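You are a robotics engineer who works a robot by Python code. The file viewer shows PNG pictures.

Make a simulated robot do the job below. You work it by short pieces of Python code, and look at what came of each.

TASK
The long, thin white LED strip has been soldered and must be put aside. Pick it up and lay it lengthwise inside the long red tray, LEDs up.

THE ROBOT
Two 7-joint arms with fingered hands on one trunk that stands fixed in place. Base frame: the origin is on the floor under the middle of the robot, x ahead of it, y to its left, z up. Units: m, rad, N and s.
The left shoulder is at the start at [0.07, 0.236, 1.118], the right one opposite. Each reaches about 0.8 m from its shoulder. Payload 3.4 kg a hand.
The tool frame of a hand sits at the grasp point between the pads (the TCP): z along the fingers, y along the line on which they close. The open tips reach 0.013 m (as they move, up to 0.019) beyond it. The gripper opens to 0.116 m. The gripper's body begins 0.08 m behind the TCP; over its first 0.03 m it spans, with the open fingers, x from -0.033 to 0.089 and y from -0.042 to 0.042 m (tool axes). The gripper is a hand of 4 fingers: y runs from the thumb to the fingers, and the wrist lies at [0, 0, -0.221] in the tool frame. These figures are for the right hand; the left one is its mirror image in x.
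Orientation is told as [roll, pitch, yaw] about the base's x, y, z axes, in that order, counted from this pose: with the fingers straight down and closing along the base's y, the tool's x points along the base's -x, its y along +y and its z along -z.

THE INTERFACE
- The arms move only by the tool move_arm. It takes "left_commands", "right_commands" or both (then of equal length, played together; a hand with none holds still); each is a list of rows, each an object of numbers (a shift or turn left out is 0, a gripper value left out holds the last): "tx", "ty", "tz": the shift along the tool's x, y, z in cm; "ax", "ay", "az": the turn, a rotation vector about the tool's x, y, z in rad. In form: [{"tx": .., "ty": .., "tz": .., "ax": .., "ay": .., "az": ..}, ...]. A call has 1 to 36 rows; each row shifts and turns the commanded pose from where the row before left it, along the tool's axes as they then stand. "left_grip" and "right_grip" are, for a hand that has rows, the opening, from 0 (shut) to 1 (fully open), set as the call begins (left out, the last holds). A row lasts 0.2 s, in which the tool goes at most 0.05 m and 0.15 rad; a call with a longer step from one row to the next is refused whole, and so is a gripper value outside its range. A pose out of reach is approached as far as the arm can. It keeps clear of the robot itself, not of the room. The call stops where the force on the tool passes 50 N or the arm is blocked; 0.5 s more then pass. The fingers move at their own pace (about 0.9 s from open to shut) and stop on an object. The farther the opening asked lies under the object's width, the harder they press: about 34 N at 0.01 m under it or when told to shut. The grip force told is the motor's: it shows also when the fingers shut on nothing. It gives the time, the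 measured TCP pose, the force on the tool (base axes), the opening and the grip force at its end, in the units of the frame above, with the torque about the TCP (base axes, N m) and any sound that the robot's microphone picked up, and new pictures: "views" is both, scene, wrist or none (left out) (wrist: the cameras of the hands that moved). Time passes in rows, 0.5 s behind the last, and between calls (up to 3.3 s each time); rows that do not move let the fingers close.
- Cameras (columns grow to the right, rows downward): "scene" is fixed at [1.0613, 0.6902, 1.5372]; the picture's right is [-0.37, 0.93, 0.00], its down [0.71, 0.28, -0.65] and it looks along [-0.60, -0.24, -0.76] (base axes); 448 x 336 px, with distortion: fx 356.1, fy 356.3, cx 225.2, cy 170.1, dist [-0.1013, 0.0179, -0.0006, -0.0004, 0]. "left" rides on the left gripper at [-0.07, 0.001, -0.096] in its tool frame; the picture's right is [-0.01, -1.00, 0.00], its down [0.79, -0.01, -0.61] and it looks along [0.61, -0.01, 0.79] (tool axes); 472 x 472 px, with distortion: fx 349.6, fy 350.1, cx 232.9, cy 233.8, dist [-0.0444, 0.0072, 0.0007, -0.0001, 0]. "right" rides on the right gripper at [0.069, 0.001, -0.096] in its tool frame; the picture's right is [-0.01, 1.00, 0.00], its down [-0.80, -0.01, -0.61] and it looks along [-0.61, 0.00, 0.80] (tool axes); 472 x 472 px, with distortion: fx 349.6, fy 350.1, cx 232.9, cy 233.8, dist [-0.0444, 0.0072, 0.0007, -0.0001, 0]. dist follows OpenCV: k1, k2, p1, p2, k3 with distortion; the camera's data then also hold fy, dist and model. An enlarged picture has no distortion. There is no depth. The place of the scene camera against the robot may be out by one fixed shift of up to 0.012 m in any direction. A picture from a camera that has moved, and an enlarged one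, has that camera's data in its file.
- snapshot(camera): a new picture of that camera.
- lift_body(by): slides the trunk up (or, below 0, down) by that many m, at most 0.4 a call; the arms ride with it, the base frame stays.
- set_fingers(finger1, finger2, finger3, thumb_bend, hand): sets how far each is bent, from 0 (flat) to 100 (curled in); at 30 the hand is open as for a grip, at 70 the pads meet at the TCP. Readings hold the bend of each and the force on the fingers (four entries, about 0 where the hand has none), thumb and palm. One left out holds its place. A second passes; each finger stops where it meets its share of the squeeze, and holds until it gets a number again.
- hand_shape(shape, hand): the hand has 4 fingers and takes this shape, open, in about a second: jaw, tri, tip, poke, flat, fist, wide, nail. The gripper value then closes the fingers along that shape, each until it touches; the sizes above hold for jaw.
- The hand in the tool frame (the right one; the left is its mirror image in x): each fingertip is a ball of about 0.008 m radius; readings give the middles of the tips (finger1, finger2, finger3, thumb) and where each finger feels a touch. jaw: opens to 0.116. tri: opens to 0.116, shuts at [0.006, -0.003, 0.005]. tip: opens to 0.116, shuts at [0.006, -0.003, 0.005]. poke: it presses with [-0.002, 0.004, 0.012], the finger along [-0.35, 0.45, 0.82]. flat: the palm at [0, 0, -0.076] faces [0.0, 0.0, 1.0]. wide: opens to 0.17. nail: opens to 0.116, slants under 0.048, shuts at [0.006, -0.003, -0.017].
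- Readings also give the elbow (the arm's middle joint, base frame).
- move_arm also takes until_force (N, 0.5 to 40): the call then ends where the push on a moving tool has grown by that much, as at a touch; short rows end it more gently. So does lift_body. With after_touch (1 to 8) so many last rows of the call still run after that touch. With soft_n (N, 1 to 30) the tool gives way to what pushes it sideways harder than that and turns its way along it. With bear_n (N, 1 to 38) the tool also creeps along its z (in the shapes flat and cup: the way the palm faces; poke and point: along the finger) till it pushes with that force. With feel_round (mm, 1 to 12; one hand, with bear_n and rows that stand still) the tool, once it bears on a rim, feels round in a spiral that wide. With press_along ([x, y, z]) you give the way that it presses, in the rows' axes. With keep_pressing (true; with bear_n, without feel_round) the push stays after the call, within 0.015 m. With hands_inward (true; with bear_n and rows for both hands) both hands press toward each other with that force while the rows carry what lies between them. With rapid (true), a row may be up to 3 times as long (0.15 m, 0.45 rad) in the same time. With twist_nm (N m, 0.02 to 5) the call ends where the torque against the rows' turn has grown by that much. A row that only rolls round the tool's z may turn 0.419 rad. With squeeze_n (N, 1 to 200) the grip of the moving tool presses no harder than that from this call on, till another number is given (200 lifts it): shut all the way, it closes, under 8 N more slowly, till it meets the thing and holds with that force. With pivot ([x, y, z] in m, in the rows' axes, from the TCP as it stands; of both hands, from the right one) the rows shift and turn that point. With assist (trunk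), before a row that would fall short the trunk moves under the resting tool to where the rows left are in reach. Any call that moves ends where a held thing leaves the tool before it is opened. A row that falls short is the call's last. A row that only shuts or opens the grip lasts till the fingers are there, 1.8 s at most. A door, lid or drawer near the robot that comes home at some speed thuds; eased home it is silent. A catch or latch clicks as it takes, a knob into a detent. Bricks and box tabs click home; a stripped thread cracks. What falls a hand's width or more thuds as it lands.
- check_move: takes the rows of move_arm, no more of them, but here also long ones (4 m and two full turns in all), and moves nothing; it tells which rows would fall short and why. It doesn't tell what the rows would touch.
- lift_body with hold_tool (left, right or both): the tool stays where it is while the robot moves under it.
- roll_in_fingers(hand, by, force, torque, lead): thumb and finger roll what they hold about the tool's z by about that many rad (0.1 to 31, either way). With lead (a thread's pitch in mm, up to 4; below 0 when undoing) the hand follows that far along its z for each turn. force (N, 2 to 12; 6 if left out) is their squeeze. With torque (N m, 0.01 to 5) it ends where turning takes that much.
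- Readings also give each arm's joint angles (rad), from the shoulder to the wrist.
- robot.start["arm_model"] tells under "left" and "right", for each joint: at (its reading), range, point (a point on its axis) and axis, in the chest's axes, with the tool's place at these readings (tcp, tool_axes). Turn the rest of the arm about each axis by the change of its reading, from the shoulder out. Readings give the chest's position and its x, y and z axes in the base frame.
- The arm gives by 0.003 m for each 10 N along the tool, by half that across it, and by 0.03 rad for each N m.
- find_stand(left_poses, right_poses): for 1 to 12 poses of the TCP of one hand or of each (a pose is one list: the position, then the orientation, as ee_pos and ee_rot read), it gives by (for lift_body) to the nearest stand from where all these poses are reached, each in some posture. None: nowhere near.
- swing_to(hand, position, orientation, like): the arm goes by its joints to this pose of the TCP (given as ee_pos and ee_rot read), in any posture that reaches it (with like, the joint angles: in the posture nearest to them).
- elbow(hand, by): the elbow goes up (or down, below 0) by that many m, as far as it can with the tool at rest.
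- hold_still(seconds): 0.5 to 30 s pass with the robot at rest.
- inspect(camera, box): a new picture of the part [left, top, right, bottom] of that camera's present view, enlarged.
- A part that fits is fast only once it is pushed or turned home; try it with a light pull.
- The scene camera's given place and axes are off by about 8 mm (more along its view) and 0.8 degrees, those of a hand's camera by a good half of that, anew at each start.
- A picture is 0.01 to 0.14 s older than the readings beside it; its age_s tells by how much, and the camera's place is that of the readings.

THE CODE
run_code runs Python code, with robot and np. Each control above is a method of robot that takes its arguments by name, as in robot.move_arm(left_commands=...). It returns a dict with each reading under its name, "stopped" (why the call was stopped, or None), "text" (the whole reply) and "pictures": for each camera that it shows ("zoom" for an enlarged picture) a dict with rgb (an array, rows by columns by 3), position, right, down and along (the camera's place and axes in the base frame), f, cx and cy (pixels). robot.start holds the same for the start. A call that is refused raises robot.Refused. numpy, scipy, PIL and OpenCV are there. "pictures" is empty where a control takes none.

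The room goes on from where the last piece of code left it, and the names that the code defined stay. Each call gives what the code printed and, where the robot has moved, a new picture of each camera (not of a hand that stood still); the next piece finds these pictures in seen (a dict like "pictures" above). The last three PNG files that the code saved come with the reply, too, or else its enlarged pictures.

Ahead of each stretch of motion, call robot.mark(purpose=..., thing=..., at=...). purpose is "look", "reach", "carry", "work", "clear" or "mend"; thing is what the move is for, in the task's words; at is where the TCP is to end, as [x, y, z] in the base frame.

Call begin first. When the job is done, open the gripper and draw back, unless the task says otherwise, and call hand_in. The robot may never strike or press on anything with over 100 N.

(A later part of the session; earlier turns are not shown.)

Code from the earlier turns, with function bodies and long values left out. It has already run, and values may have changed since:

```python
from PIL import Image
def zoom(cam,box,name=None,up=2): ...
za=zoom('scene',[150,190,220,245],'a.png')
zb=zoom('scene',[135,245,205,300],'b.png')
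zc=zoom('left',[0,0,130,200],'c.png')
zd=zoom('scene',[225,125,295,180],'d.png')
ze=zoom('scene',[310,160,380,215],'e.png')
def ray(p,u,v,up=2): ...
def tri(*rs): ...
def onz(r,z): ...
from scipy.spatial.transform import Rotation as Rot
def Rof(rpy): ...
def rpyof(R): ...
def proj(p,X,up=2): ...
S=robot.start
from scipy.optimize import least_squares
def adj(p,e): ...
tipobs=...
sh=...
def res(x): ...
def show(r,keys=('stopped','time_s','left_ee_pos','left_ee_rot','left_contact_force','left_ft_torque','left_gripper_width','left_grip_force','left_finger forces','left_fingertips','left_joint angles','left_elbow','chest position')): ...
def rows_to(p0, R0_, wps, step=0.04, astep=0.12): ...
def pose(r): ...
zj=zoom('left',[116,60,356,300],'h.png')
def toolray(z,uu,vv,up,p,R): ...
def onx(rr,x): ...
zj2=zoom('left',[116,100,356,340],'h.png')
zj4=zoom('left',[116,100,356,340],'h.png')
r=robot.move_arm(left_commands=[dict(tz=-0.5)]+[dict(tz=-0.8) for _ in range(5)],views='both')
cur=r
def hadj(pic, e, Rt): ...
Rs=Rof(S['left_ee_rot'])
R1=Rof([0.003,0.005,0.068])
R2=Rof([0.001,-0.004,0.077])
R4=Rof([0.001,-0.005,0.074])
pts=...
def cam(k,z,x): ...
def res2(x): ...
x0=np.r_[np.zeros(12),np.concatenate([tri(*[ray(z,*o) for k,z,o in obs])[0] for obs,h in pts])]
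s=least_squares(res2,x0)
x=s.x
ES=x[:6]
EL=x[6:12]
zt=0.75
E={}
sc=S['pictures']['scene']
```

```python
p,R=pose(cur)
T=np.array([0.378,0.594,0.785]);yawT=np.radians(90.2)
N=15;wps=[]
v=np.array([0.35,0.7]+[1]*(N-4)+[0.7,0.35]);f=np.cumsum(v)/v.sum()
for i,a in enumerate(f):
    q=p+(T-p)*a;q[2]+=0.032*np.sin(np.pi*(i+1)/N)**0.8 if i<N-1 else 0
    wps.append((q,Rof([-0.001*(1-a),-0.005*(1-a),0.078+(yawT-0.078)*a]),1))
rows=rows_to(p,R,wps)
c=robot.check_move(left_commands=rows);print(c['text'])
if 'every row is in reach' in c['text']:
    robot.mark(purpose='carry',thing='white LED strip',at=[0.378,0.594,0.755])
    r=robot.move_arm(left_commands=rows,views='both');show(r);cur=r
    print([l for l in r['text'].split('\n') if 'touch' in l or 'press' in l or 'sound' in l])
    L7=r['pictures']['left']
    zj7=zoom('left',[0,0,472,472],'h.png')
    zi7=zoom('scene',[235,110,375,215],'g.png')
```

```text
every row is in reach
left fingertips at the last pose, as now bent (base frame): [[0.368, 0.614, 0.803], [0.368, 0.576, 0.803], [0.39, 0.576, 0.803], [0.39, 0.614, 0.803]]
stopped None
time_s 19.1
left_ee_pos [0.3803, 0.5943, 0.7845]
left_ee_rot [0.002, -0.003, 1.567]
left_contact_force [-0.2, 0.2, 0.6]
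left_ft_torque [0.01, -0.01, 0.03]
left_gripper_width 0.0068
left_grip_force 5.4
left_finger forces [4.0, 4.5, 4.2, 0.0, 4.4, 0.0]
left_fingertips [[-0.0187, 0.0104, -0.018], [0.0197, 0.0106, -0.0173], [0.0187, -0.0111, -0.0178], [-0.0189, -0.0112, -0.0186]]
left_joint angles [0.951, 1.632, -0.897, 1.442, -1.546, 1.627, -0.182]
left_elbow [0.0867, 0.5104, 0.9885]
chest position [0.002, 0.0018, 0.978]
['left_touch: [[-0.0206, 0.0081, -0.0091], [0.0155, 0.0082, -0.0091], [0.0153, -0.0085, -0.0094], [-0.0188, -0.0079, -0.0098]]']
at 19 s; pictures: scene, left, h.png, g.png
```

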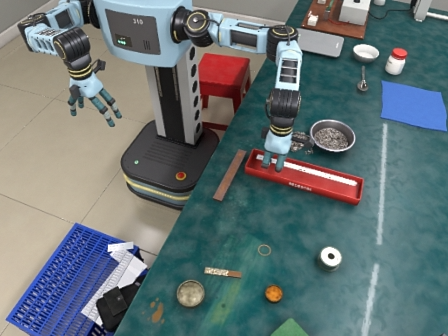

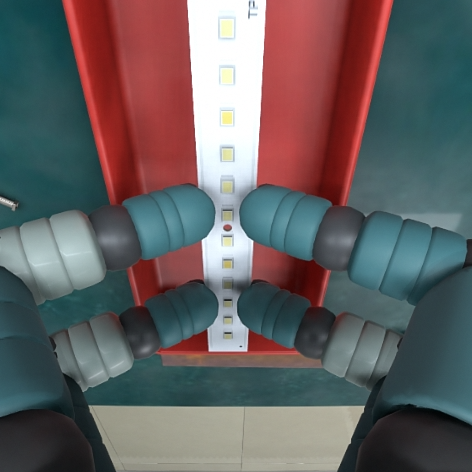

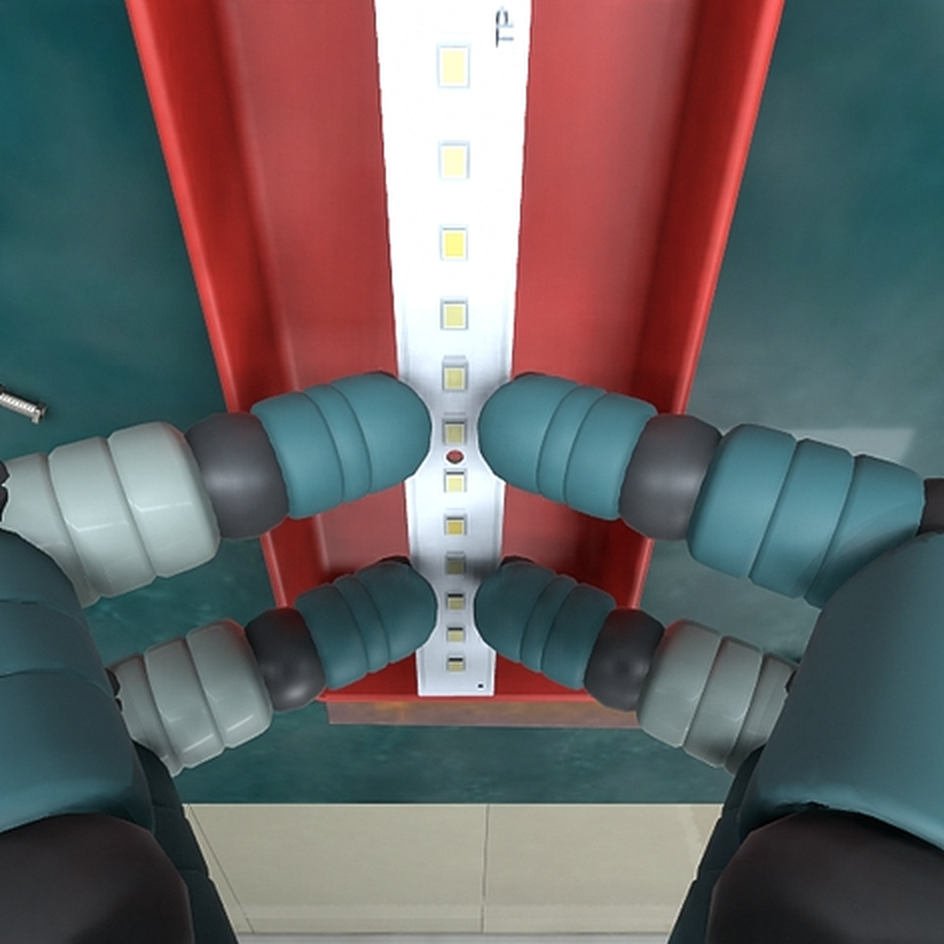

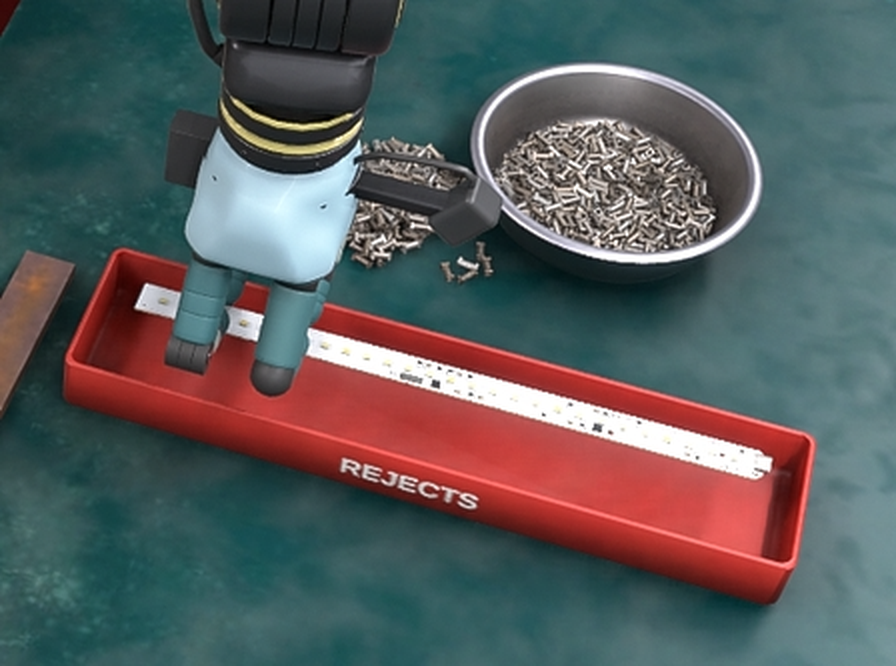

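```python
p,R=pose(cur)
zc7=hadj(zj7,EL,R)
for n,a in [('L out top',(128,0)),('L out mid',(226,408)),('L out low',(272,600)),('R out top',(784,0)),('R out mid',(686,410)),('R out low',(641,600)),('end',(380,701)),('end2',(540,701))]:
    X=onz(ray(zc7,*a),0.777);print(n,X,R.T@(X-p))
for n,uv,x_ in [('f1 tip',(375,426),-0.019),('f1 dip',(236,476),-0.019),('f1 mid',(110,515),-0.019),('th tip',(535,428),-0.019),('th dip',(675,478),-0.019),('th mid',(800,518),-0.019),('f2 tip',(395,602),0.019),('f2 dip',(287,660),.019),('f2 mid',(185,697),.019),('f3 tip',(517,602),.019),('f3 dip',(625,661),.019),('f3 mid',(725,697),.019)]:
    print(n,onx(toolray(zc7,*uv,2,p,R),x_))
zo=zoom('left',[0,150,236,400],'g.png');zp=zoom('left',[40,0,200,160],'h.png');zq=zoom('scene',[310,160,380,215],'e.png')
```

```text
L out top [0.3385 0.6609 0.777 ] [-0.0664  0.042   0.0078]
L out mid [0.338  0.6019 0.777 ] [-0.0074  0.0423  0.0076]
L out low [0.3375 0.5517 0.777 ] [0.0428 0.0426 0.0075]
R out top [0.4189 0.6613 0.777 ] [-0.0671 -0.0383  0.0076]
R out mid [0.419  0.6019 0.777 ] [-0.0077 -0.0387  0.0074]
R out low [0.4192 0.5522 0.777 ] [ 0.042  -0.0391  0.0073]
end [0.3586 0.5134 0.777 ] [0.081  0.0214 0.0073]
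end2 [0.3996 0.5137 0.777 ] [ 0.0806 -0.0196  0.0072]
f1 tip [-0.019   0.0129 -0.0148]
f1 dip [-0.019   0.0291 -0.0262]
f1 mid [-0.019   0.0418 -0.0337]
th tip [-0.019  -0.0094 -0.015 ]
th dip [-0.019  -0.0263 -0.026 ]
th mid [-0.019  -0.0392 -0.0335]
f2 tip [ 0.019   0.0123 -0.0136]
f2 dip [ 0.019   0.0286 -0.0259]
f2 mid [ 0.019   0.0428 -0.0327]
f3 tip [ 0.019  -0.0091 -0.0135]
f3 dip [ 0.019  -0.0258 -0.0257]
f3 mid [ 0.019  -0.04   -0.0323]
at 19 s; pictures: g.png, h.png, e.png
```

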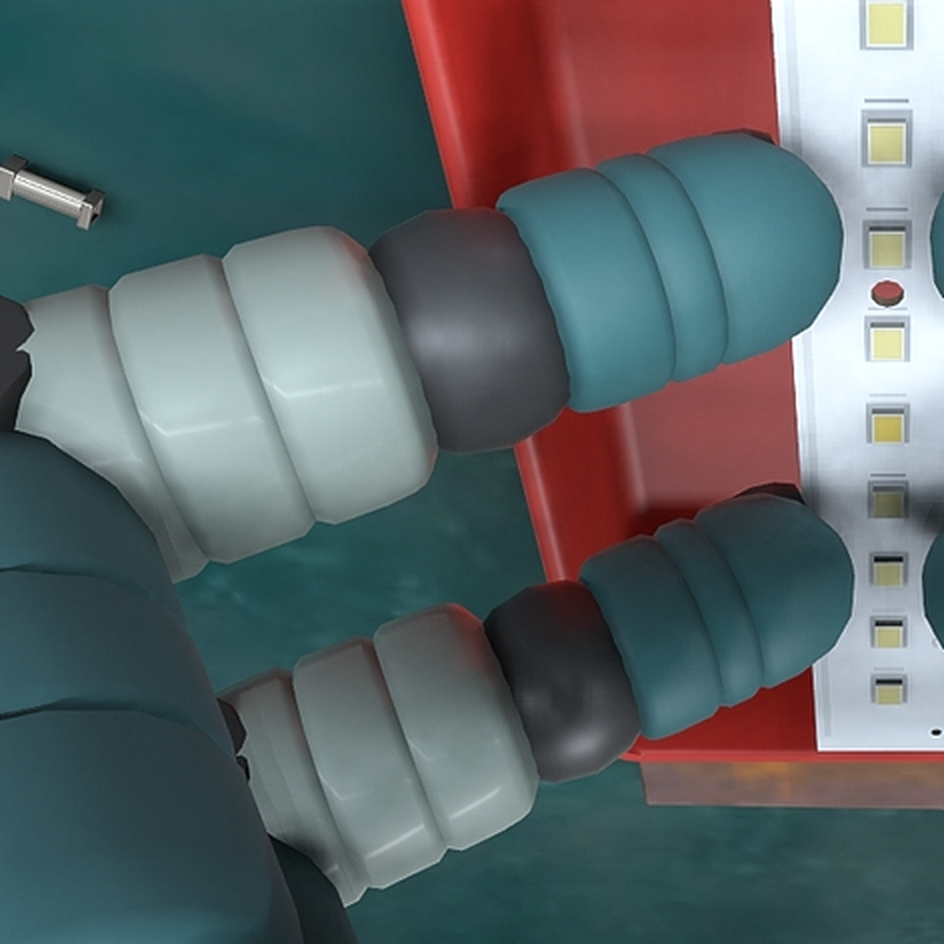

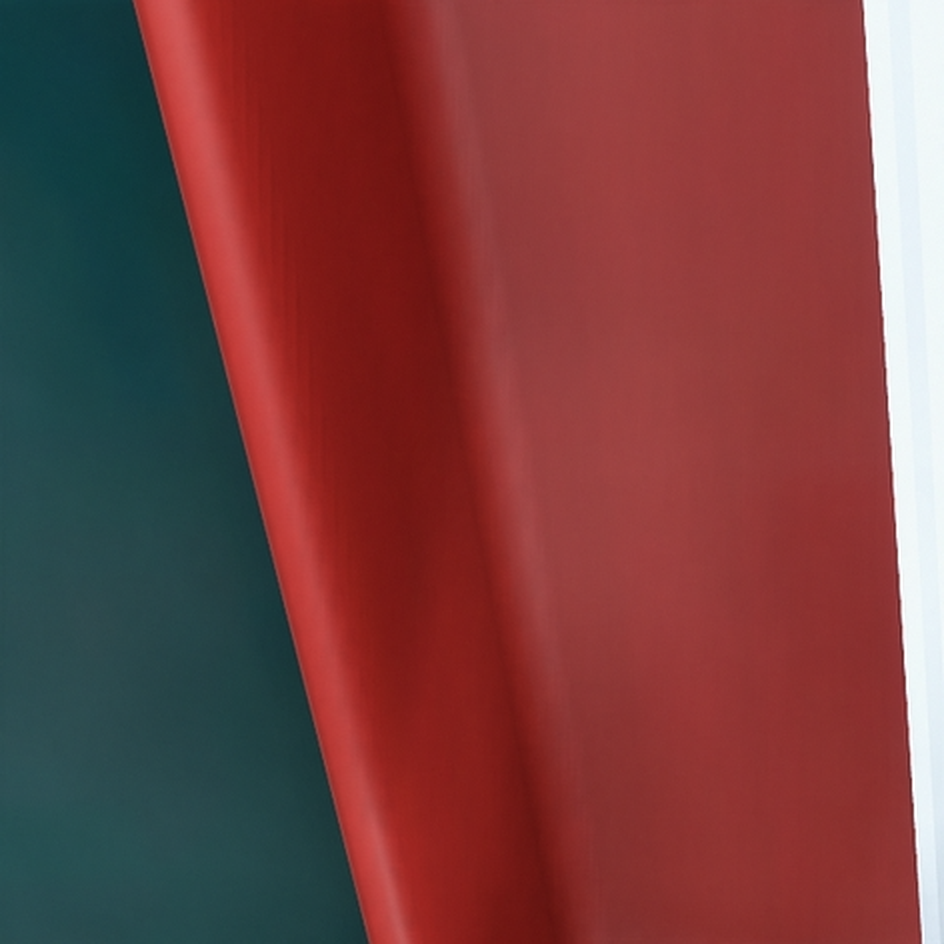

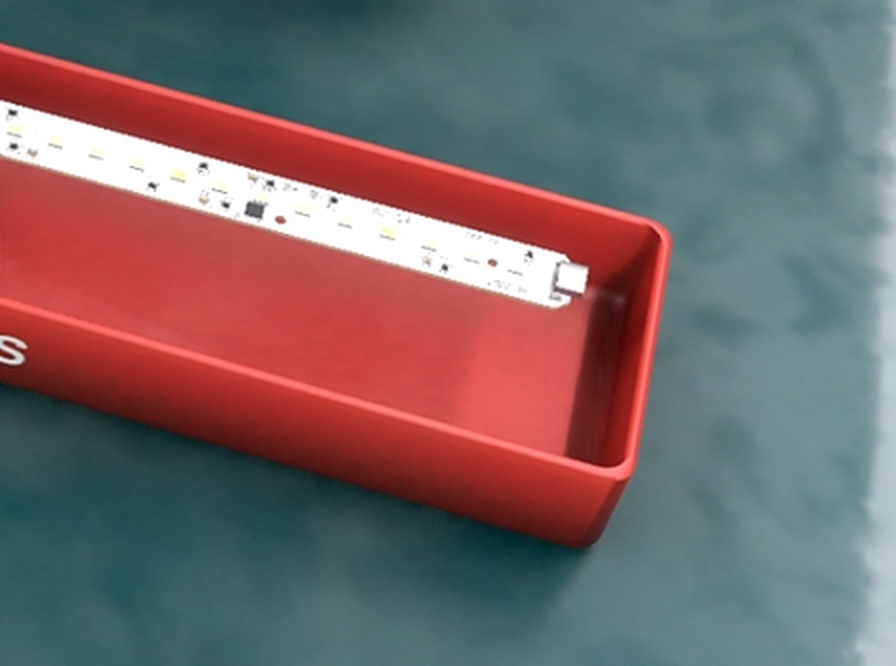

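```python
Rp=R@Rot.from_rotvec([0,0.052,0]).as_matrix()
Rh=R@Rot.from_rotvec([0,0.045,0]).as_matrix()
Q=np.array([0.3798,0.5943,0.7565])
rows=rows_to(p,R,[([Q[0],Q[1],0.7645],Rh,4),([Q[0],Q[1],0.7595],Rp,2),(Q,Rp,2)])
print(robot.check_move(left_commands=rows)['text'])
r=robot.move_arm(left_commands=rows,until_force=3,views='both');show(r);cur=r
print([l for l in r['text'].split('\n') if 'touch' in l or 'press' in l or 'sound' in l])
zj8=zoom('left',[0,0,472,472],'h.png')
zi8=zoom('scene',[235,130,305,185],'g.png');zq8=zoom('scene',[310,160,380,215],'e.png')
```

```text
every row is in reach
left fingertips at the last pose, as now bent (base frame): [[0.368, 0.615, 0.774], [0.368, 0.577, 0.776], [0.39, 0.577, 0.776], [0.39, 0.615, 0.774]]
stopped None
time_s 21.2
left_ee_pos [0.3795, 0.5935, 0.7591]
left_ee_rot [-0.004, 0.045, 1.567]
left_contact_force [0.3, -0.3, 1.2]
left_ft_torque [0.06, 0.08, 0.02]
left_gripper_width 0.0068
left_grip_force 5.9
left_finger forces [6.3, 4.6, 4.3, 0.1, 4.6, 0.1]
left_fingertips [[-0.0187, 0.0104, -0.018], [0.0197, 0.0106, -0.0173], [0.0187, -0.0111, -0.0178], [-0.0189, -0.0112, -0.0186]]
left_joint angles [0.911, 1.628, -0.939, 1.405, -1.489, 1.555, -0.216]
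left_elbow [0.0864, 0.5097, 0.9901]
chest position [0.0019, 0.0014, 0.9781]
['left_touch: [[-0.0206, 0.0077, -0.0103], [0.0161, 0.0082, -0.009], [0.017, -0.0081, -0.0085], [-0.0194, -0.0073, -0.0102]]']
at 21 s; pictures: scene, left, h.png, g.png, e.png
```

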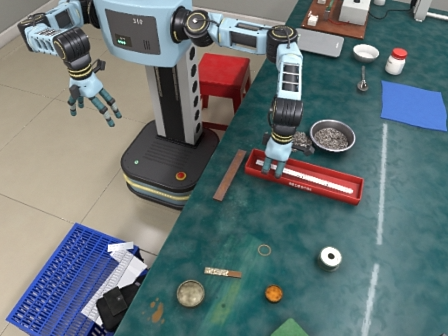

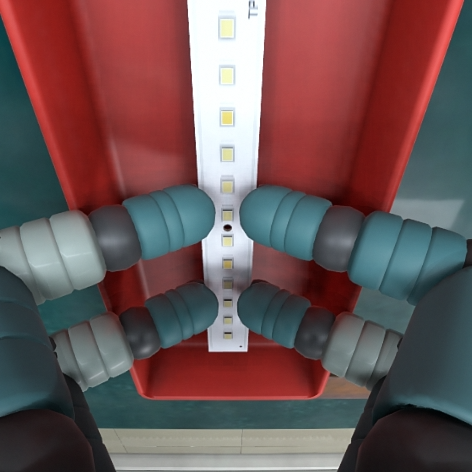

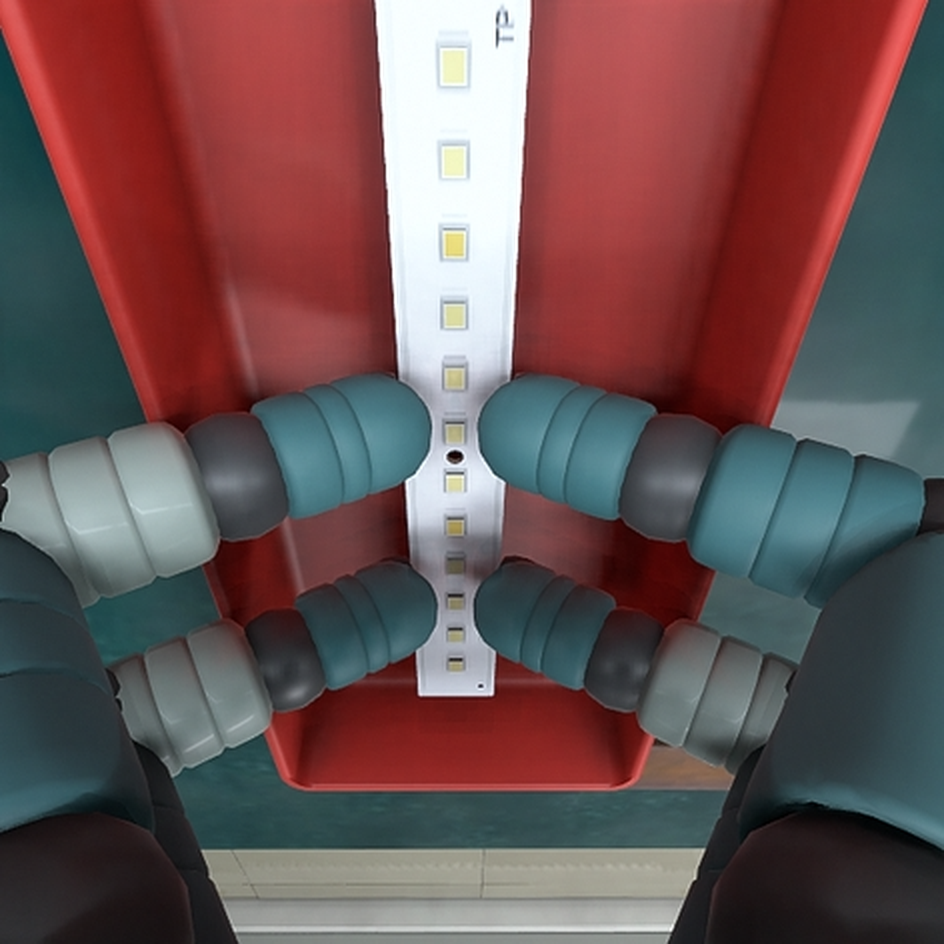

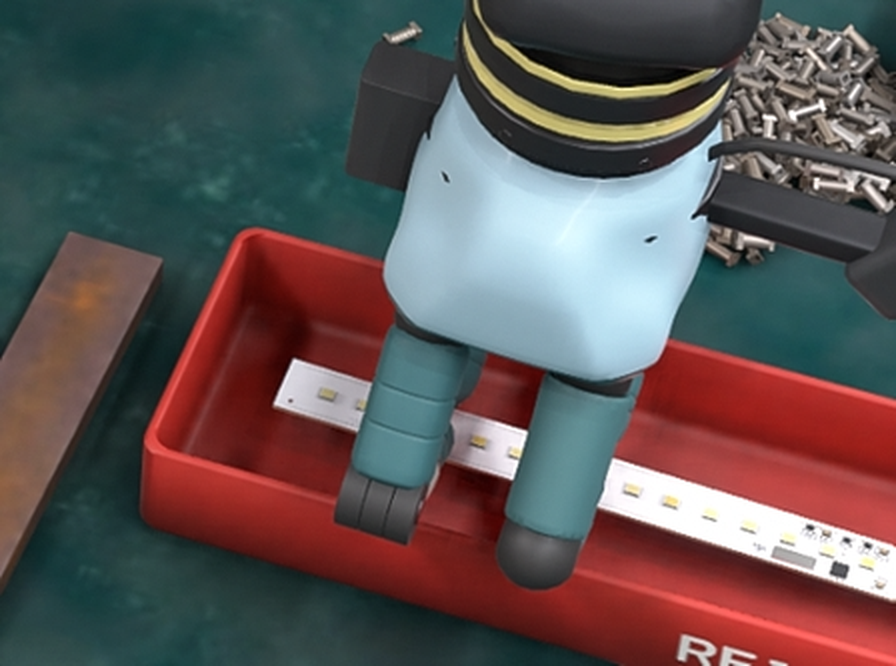

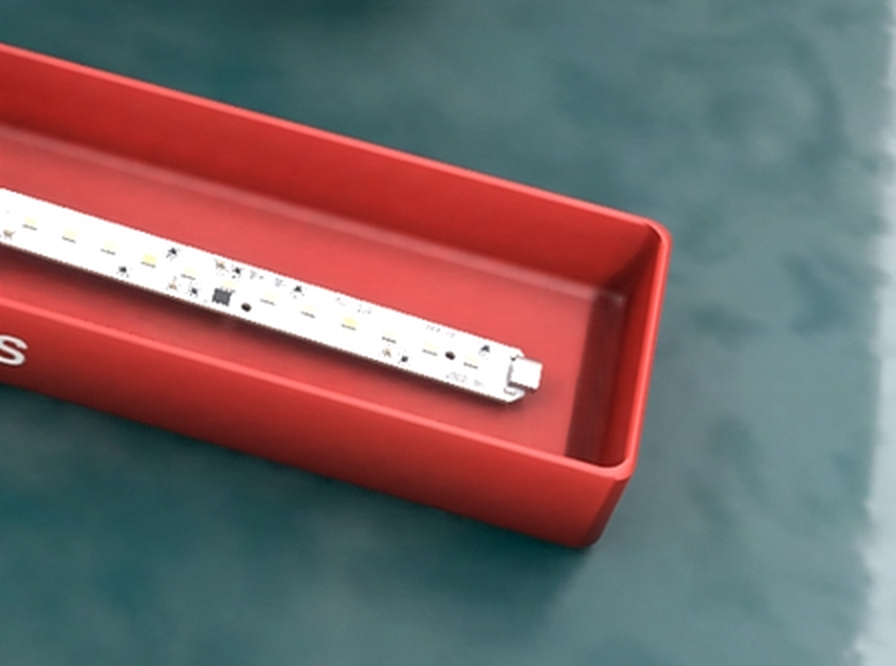

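```python
r=robot.move_arm(left_commands=[dict(tz=-0.2,ty=-0.04,ay=0.012),dict(tz=-0.13,ty=-0.03,ay=0.010),dict(ay=0.005)],views='both');show(r);cur=r
print([l for l in r['text'].split('\n') if 'touch' in l or 'press' in l or 'sound' in l])
zj9=zoom('left',[0,0,472,472],'h.png')
zq9=zoom('scene',[310,160,380,215],'e.png')
```

```text
stopped None
time_s 22.0
left_ee_pos [0.3799, 0.5947, 0.7597]
left_ee_rot [0.005, 0.074, 1.567]
left_contact_force [0.7, 1.4, -0.5]
left_ft_torque [0.1, -0.02, 0.0]
left_gripper_width 0.0068
left_grip_force 6.2
left_finger forces [4.7, 4.3, 3.6, 0.0, 5.2, 0.0]
left_fingertips [[-0.0187, 0.0104, -0.018], [0.0197, 0.0106, -0.0173], [0.0187, -0.0111, -0.0178], [-0.0189, -0.0112, -0.0186]]
left_joint angles [0.918, 1.611, -0.929, 1.367, -1.477, 1.583, -0.237]
left_elbow [0.0901, 0.5105, 0.9828]
chest position [0.0019, 0.0017, 0.978]
['left_touch: [[-0.0211, 0.0074, -0.0099], [0.0162, 0.0087, -0.009], [0.0166, -0.0079, -0.0101], [-0.0193, -0.0073, -0.0106]]']
at 22 s; pictures: scene, h.png, e.png
```

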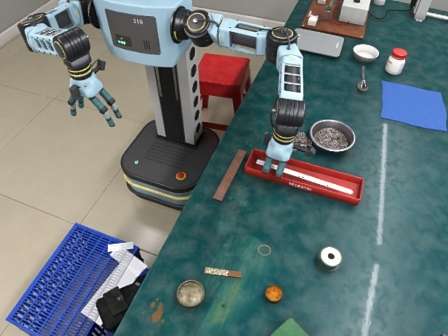

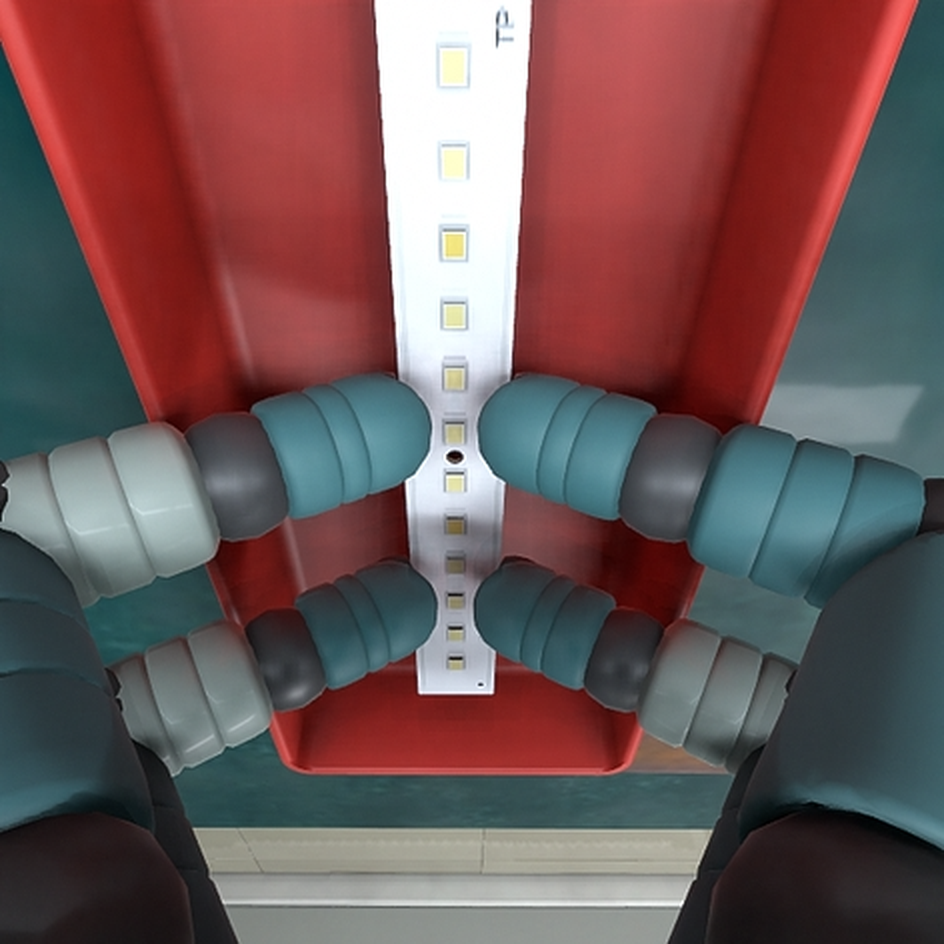

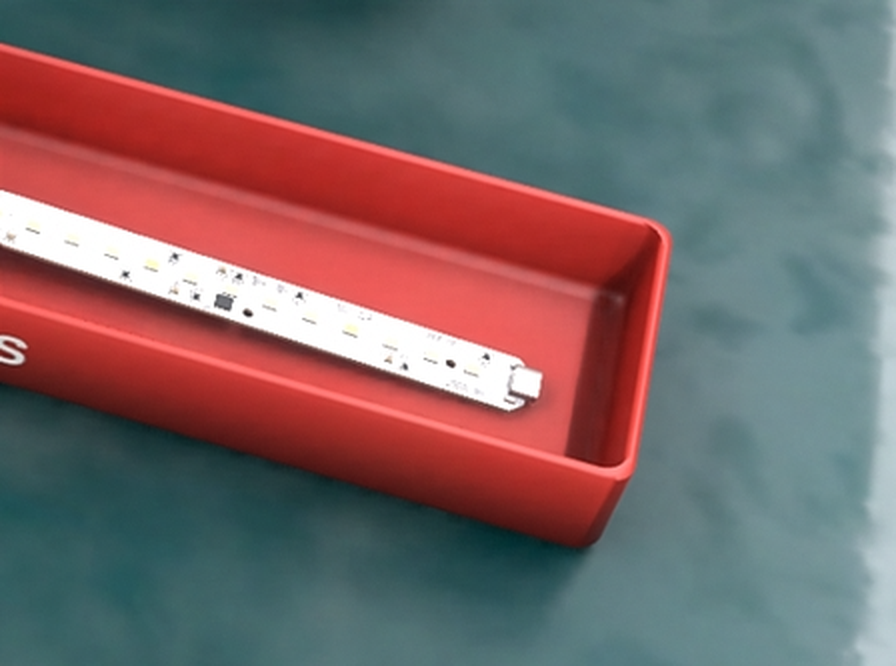

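```python
p,R=pose(cur)
robot.mark(purpose='clear',thing='white LED strip',at=[0.38,0.594,0.81])
up=lambda d:p+np.array([0,0,d])
Rl=Rof([0,0.04,1.567])
rows=rows_to(p,R,[(up(0.002),R,1),(up(0.003),R,1),(up(0.005),R,1),(up(0.015),R,1),(up(0.035),Rl,1),(up(0.055),Rof([0,0,1.567]),1)])
r=robot.move_arm(left_commands=rows,left_grip=0.125,views='both');show(r);cur=r
print([l for l in r['text'].split('\n') if 'touch' in l or 'press' in l or 'sound' in l or 'hear' in l])
zj10=zoom('left',[0,0,472,472],'h.png')
zi10=zoom('scene',[235,110,375,215],'g.png')
```

```text
stopped None
time_s 23.8
left_ee_pos [0.3816, 0.5944, 0.8153]
left_ee_rot [-0.005, 0.004, 1.573]
left_contact_force [0.1, -0.4, 0.1]
left_ft_torque [-0.05, 0.0, -0.03]
left_gripper_width 0.0144
left_grip_force 0.1
left_finger forces [0.0, 0.1, 0.0, 0.1, 0.0, 0.0]
left_fingertips [[-0.0193, 0.0152, -0.0176], [0.0197, 0.0155, -0.0173], [0.0184, -0.0156, -0.0172], [-0.0185, -0.0157, -0.0188]]
left_joint angles [0.984, 1.62, -0.827, 1.424, -1.566, 1.723, -0.183]
left_elbow [0.0864, 0.5112, 0.9907]
chest position [0.002, 0.0018, 0.978]
[]
at 24 s; pictures: scene, left, h.png, g.png
```

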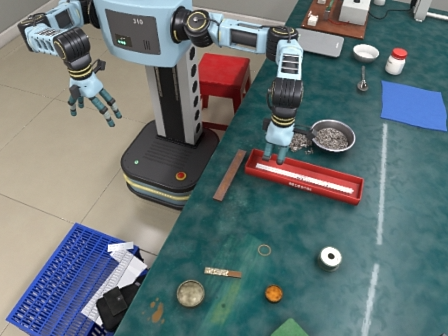

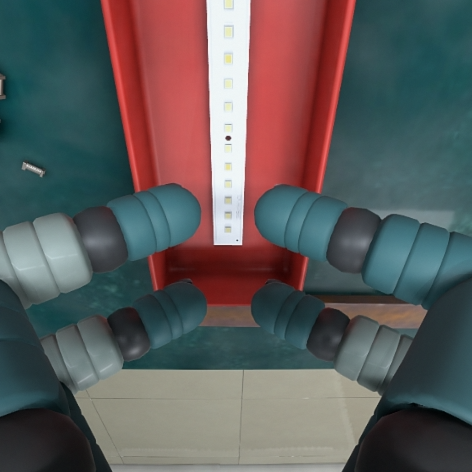

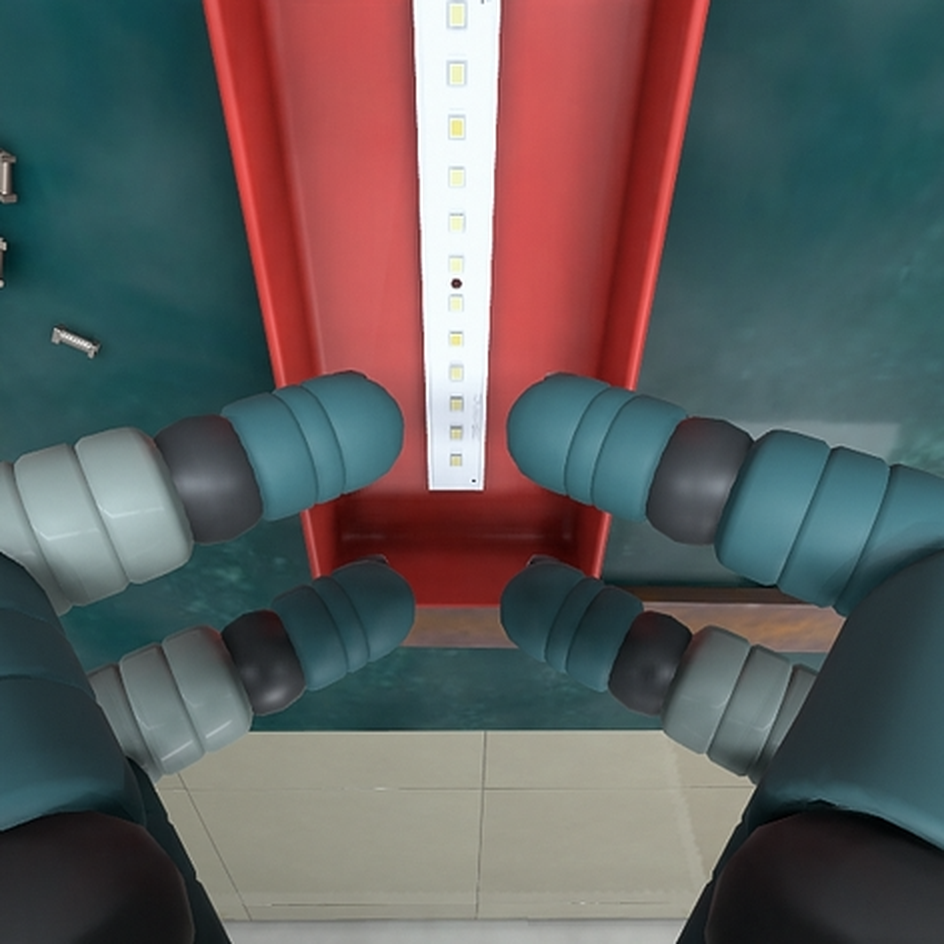

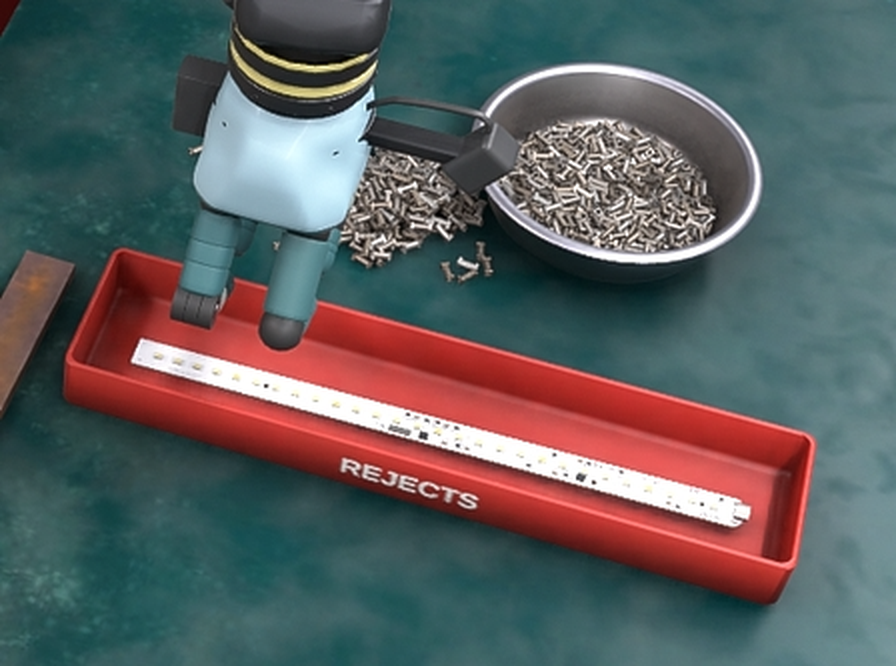

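```python
p,R=pose(cur)
W=np.array([0.38,0.52,0.91])
rows=rows_to(p,R,[(p+[0,-0.008,0.028],R,1),(p+[0,-0.033,0.06],R,1),(p+[0,-0.06,0.085],R,1),(W,R,1)])
c=robot.check_move(left_commands=rows);print(c['text'])
if 'every row is in reach' in c['text']:
    robot.mark(purpose='clear',thing='white LED strip',at=W.tolist())
    r=robot.move_arm(left_commands=rows,left_grip=1,views='both');show(r);cur=r
    zd2=zoom('scene',[225,125,295,180],'d.png');ze2=zoom('scene',[310,160,380,215],'e.png')
    a=S['pictures']['scene']['rgb'];b=r['pictures']['scene']['rgb']
    Image.fromarray(np.hstack([a,b])).resize((1792,672),Image.LANCZOS).save('cmp.png')
```

```text
every row is in reach
left fingertips at the last pose, as now bent (base frame): [[0.362, 0.54, 0.928], [0.362, 0.502, 0.928], [0.392, 0.502, 0.928], [0.392, 0.54, 0.928]]
stopped None
time_s 26.2
left_ee_pos [0.3779, 0.5224, 0.9078]
left_ee_rot [-0.005, 0.002, 1.571]
left_contact_force [-0.5, 0.1, -0.6]
left_ft_torque [0.0, 0.01, 0.01]
left_gripper_width 0.1155
left_grip_force 0.1
left_finger forces [0.1, 0.0, 0.0, 0.0, 0.0, 0.1]
left_fingertips [[-0.0181, 0.0662, 0.0037], [0.0185, 0.0659, 0.0055], [0.0189, -0.0667, 0.0047], [-0.0198, -0.066, 0.0048]]
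left_joint angles [0.213, 2.03, -0.145, 1.599, -1.119, 1.632, -0.038]
left_elbow [0.0719, 0.4856, 1.0993]
chest position [0.0014, 0.0017, 0.9765]
at 26 s; pictures: scene, left, d.png, e.png, cmp.png
```

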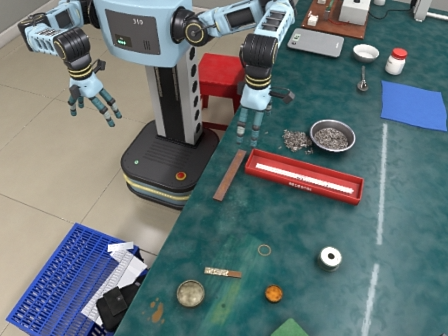

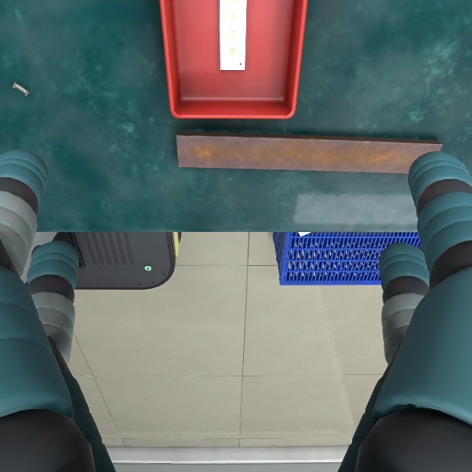

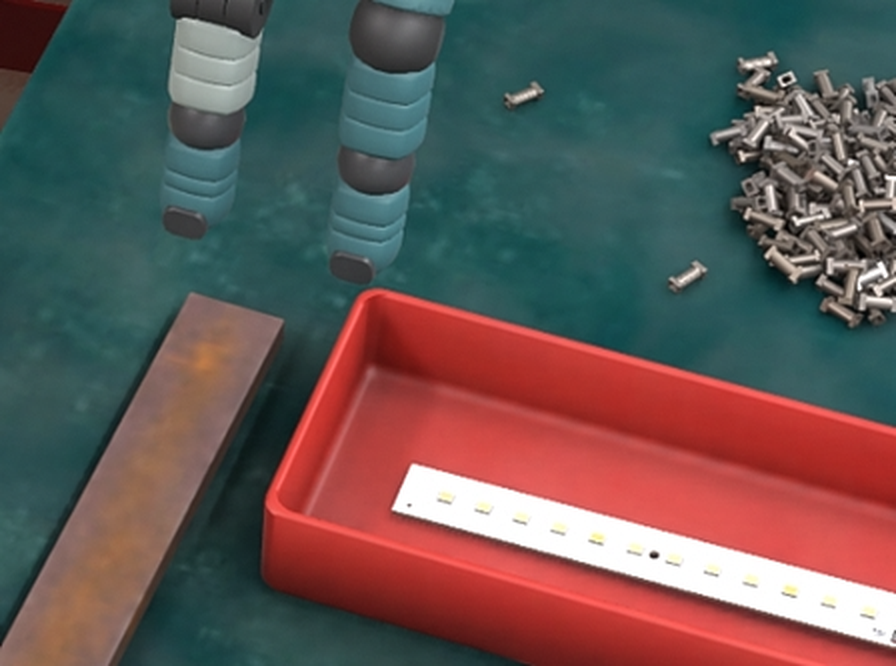

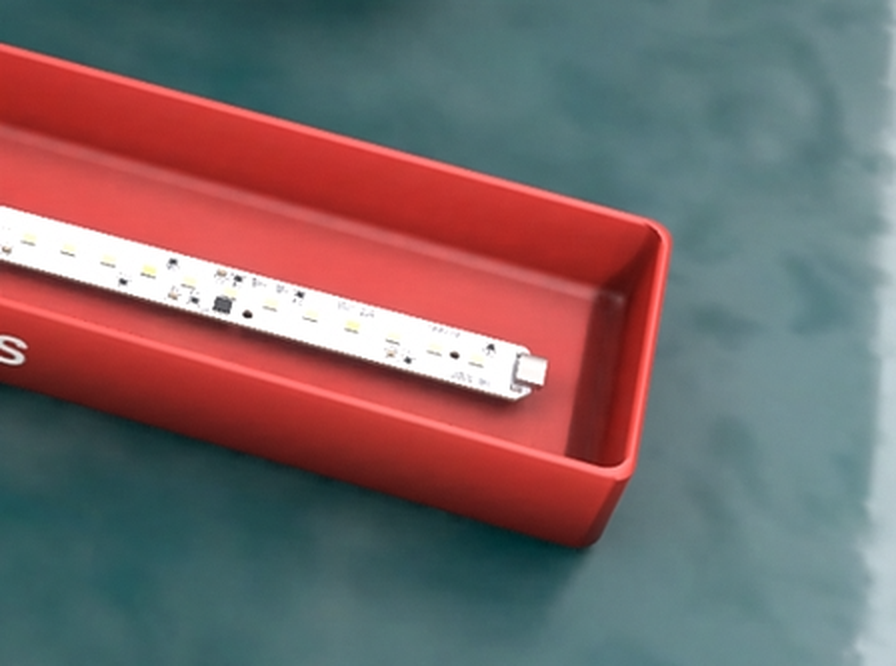

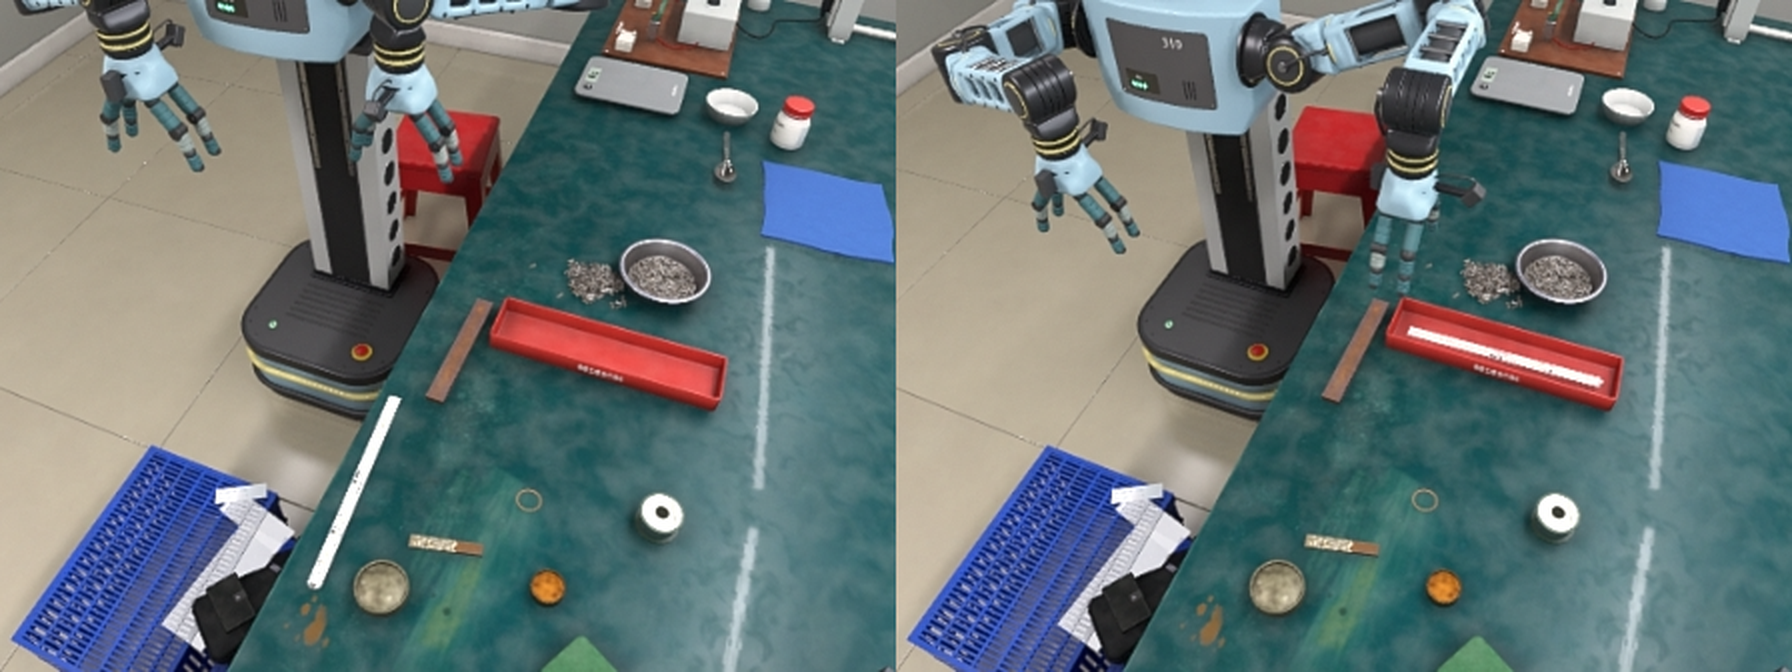

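```python
p,R=pose(cur)
R10=Rof([-0.005,0.004,1.573])
w=hadj(zj10,EL,R10)
print('corner',tri(ray(adj(zd2,ES),391,511),ray(w,484,490)),tri(ray(adj(zd2,ES),411,463),ray(w,429,490)))
print('hole',tri(ray(adj(zd2,ES),654,554),ray(w,456,284)))
for z_ in (0.7535,0.757):
    a=onz(ray(w,456.5,490),z_);b=onz(ray(w,456,16),z_)
    print(z_,a,b,'far by line',a+(b-a)/np.linalg.norm(b-a)*0.283,'far by scene',onz(ray(adj(ze2,ES),529,373),z_))
_=zoom('scene',[335,175,365,200],'e.png',up=2)
_=zoom('left',[150,0,320,130],'h.png')
```

```text
corner (array([0.3872, 0.5395, 0.7541]), [np.float64(5.1099547378863766e-05), np.float64(5.1099547378848174e-05)]) (array([0.371 , 0.5395, 0.7544]), [np.float64(0.0002179627723031901), np.float64(0.00021796277230302593)])
hole (array([0.379 , 0.6035, 0.7559]), [np.float64(1.7789221859389023e-05), np.float64(1.7789221859617007e-05)])
0.7535 [0.3792 0.539  0.7535] [0.379  0.6555 0.7535] far by line [0.3788 0.822  0.7535] far by scene [0.3732 0.823  0.7535]
0.757 [0.3792 0.5419 0.757 ] [0.379  0.6558 0.757 ] far by line [0.3788 0.8249 0.757 ] far by scene [0.3762 0.8225 0.757 ]
at 26 s; pictures: e.png, h.png
```

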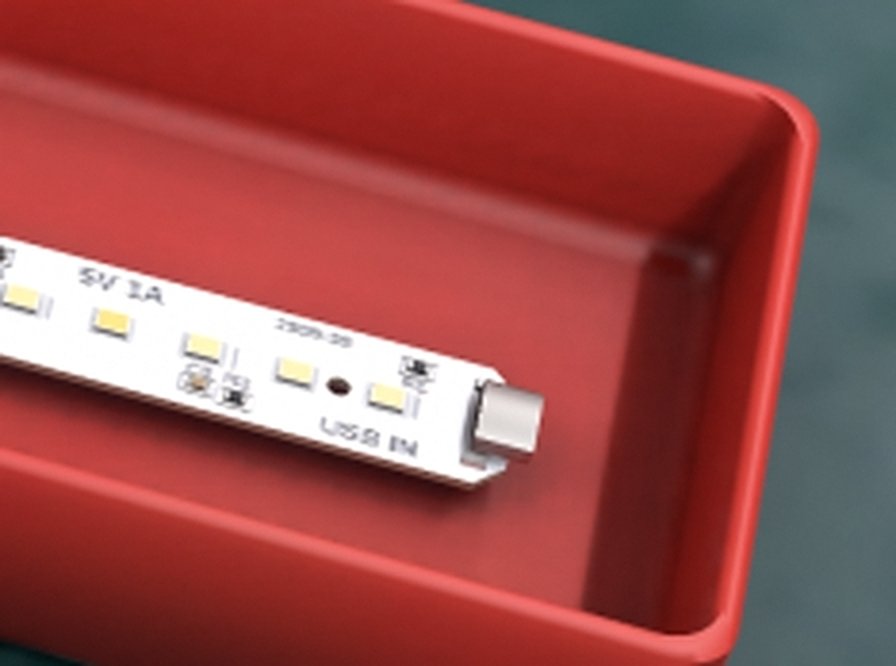

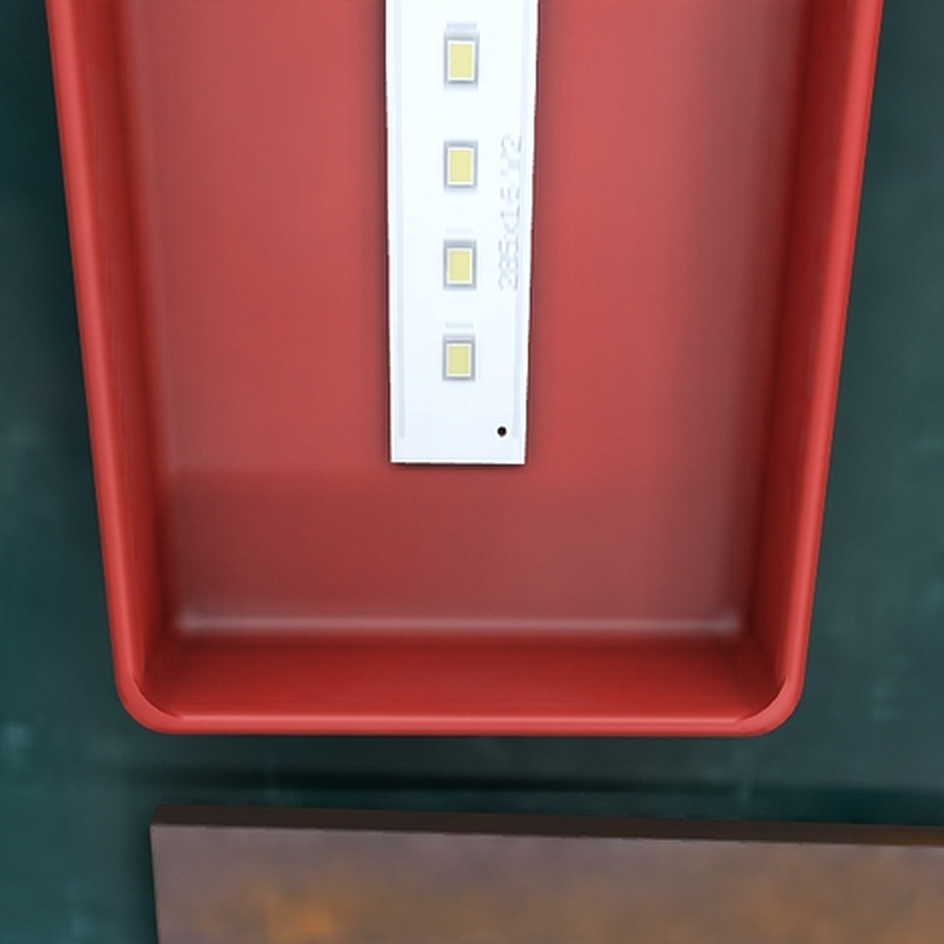

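Request:
hand_in()

```text
Handed in.
```

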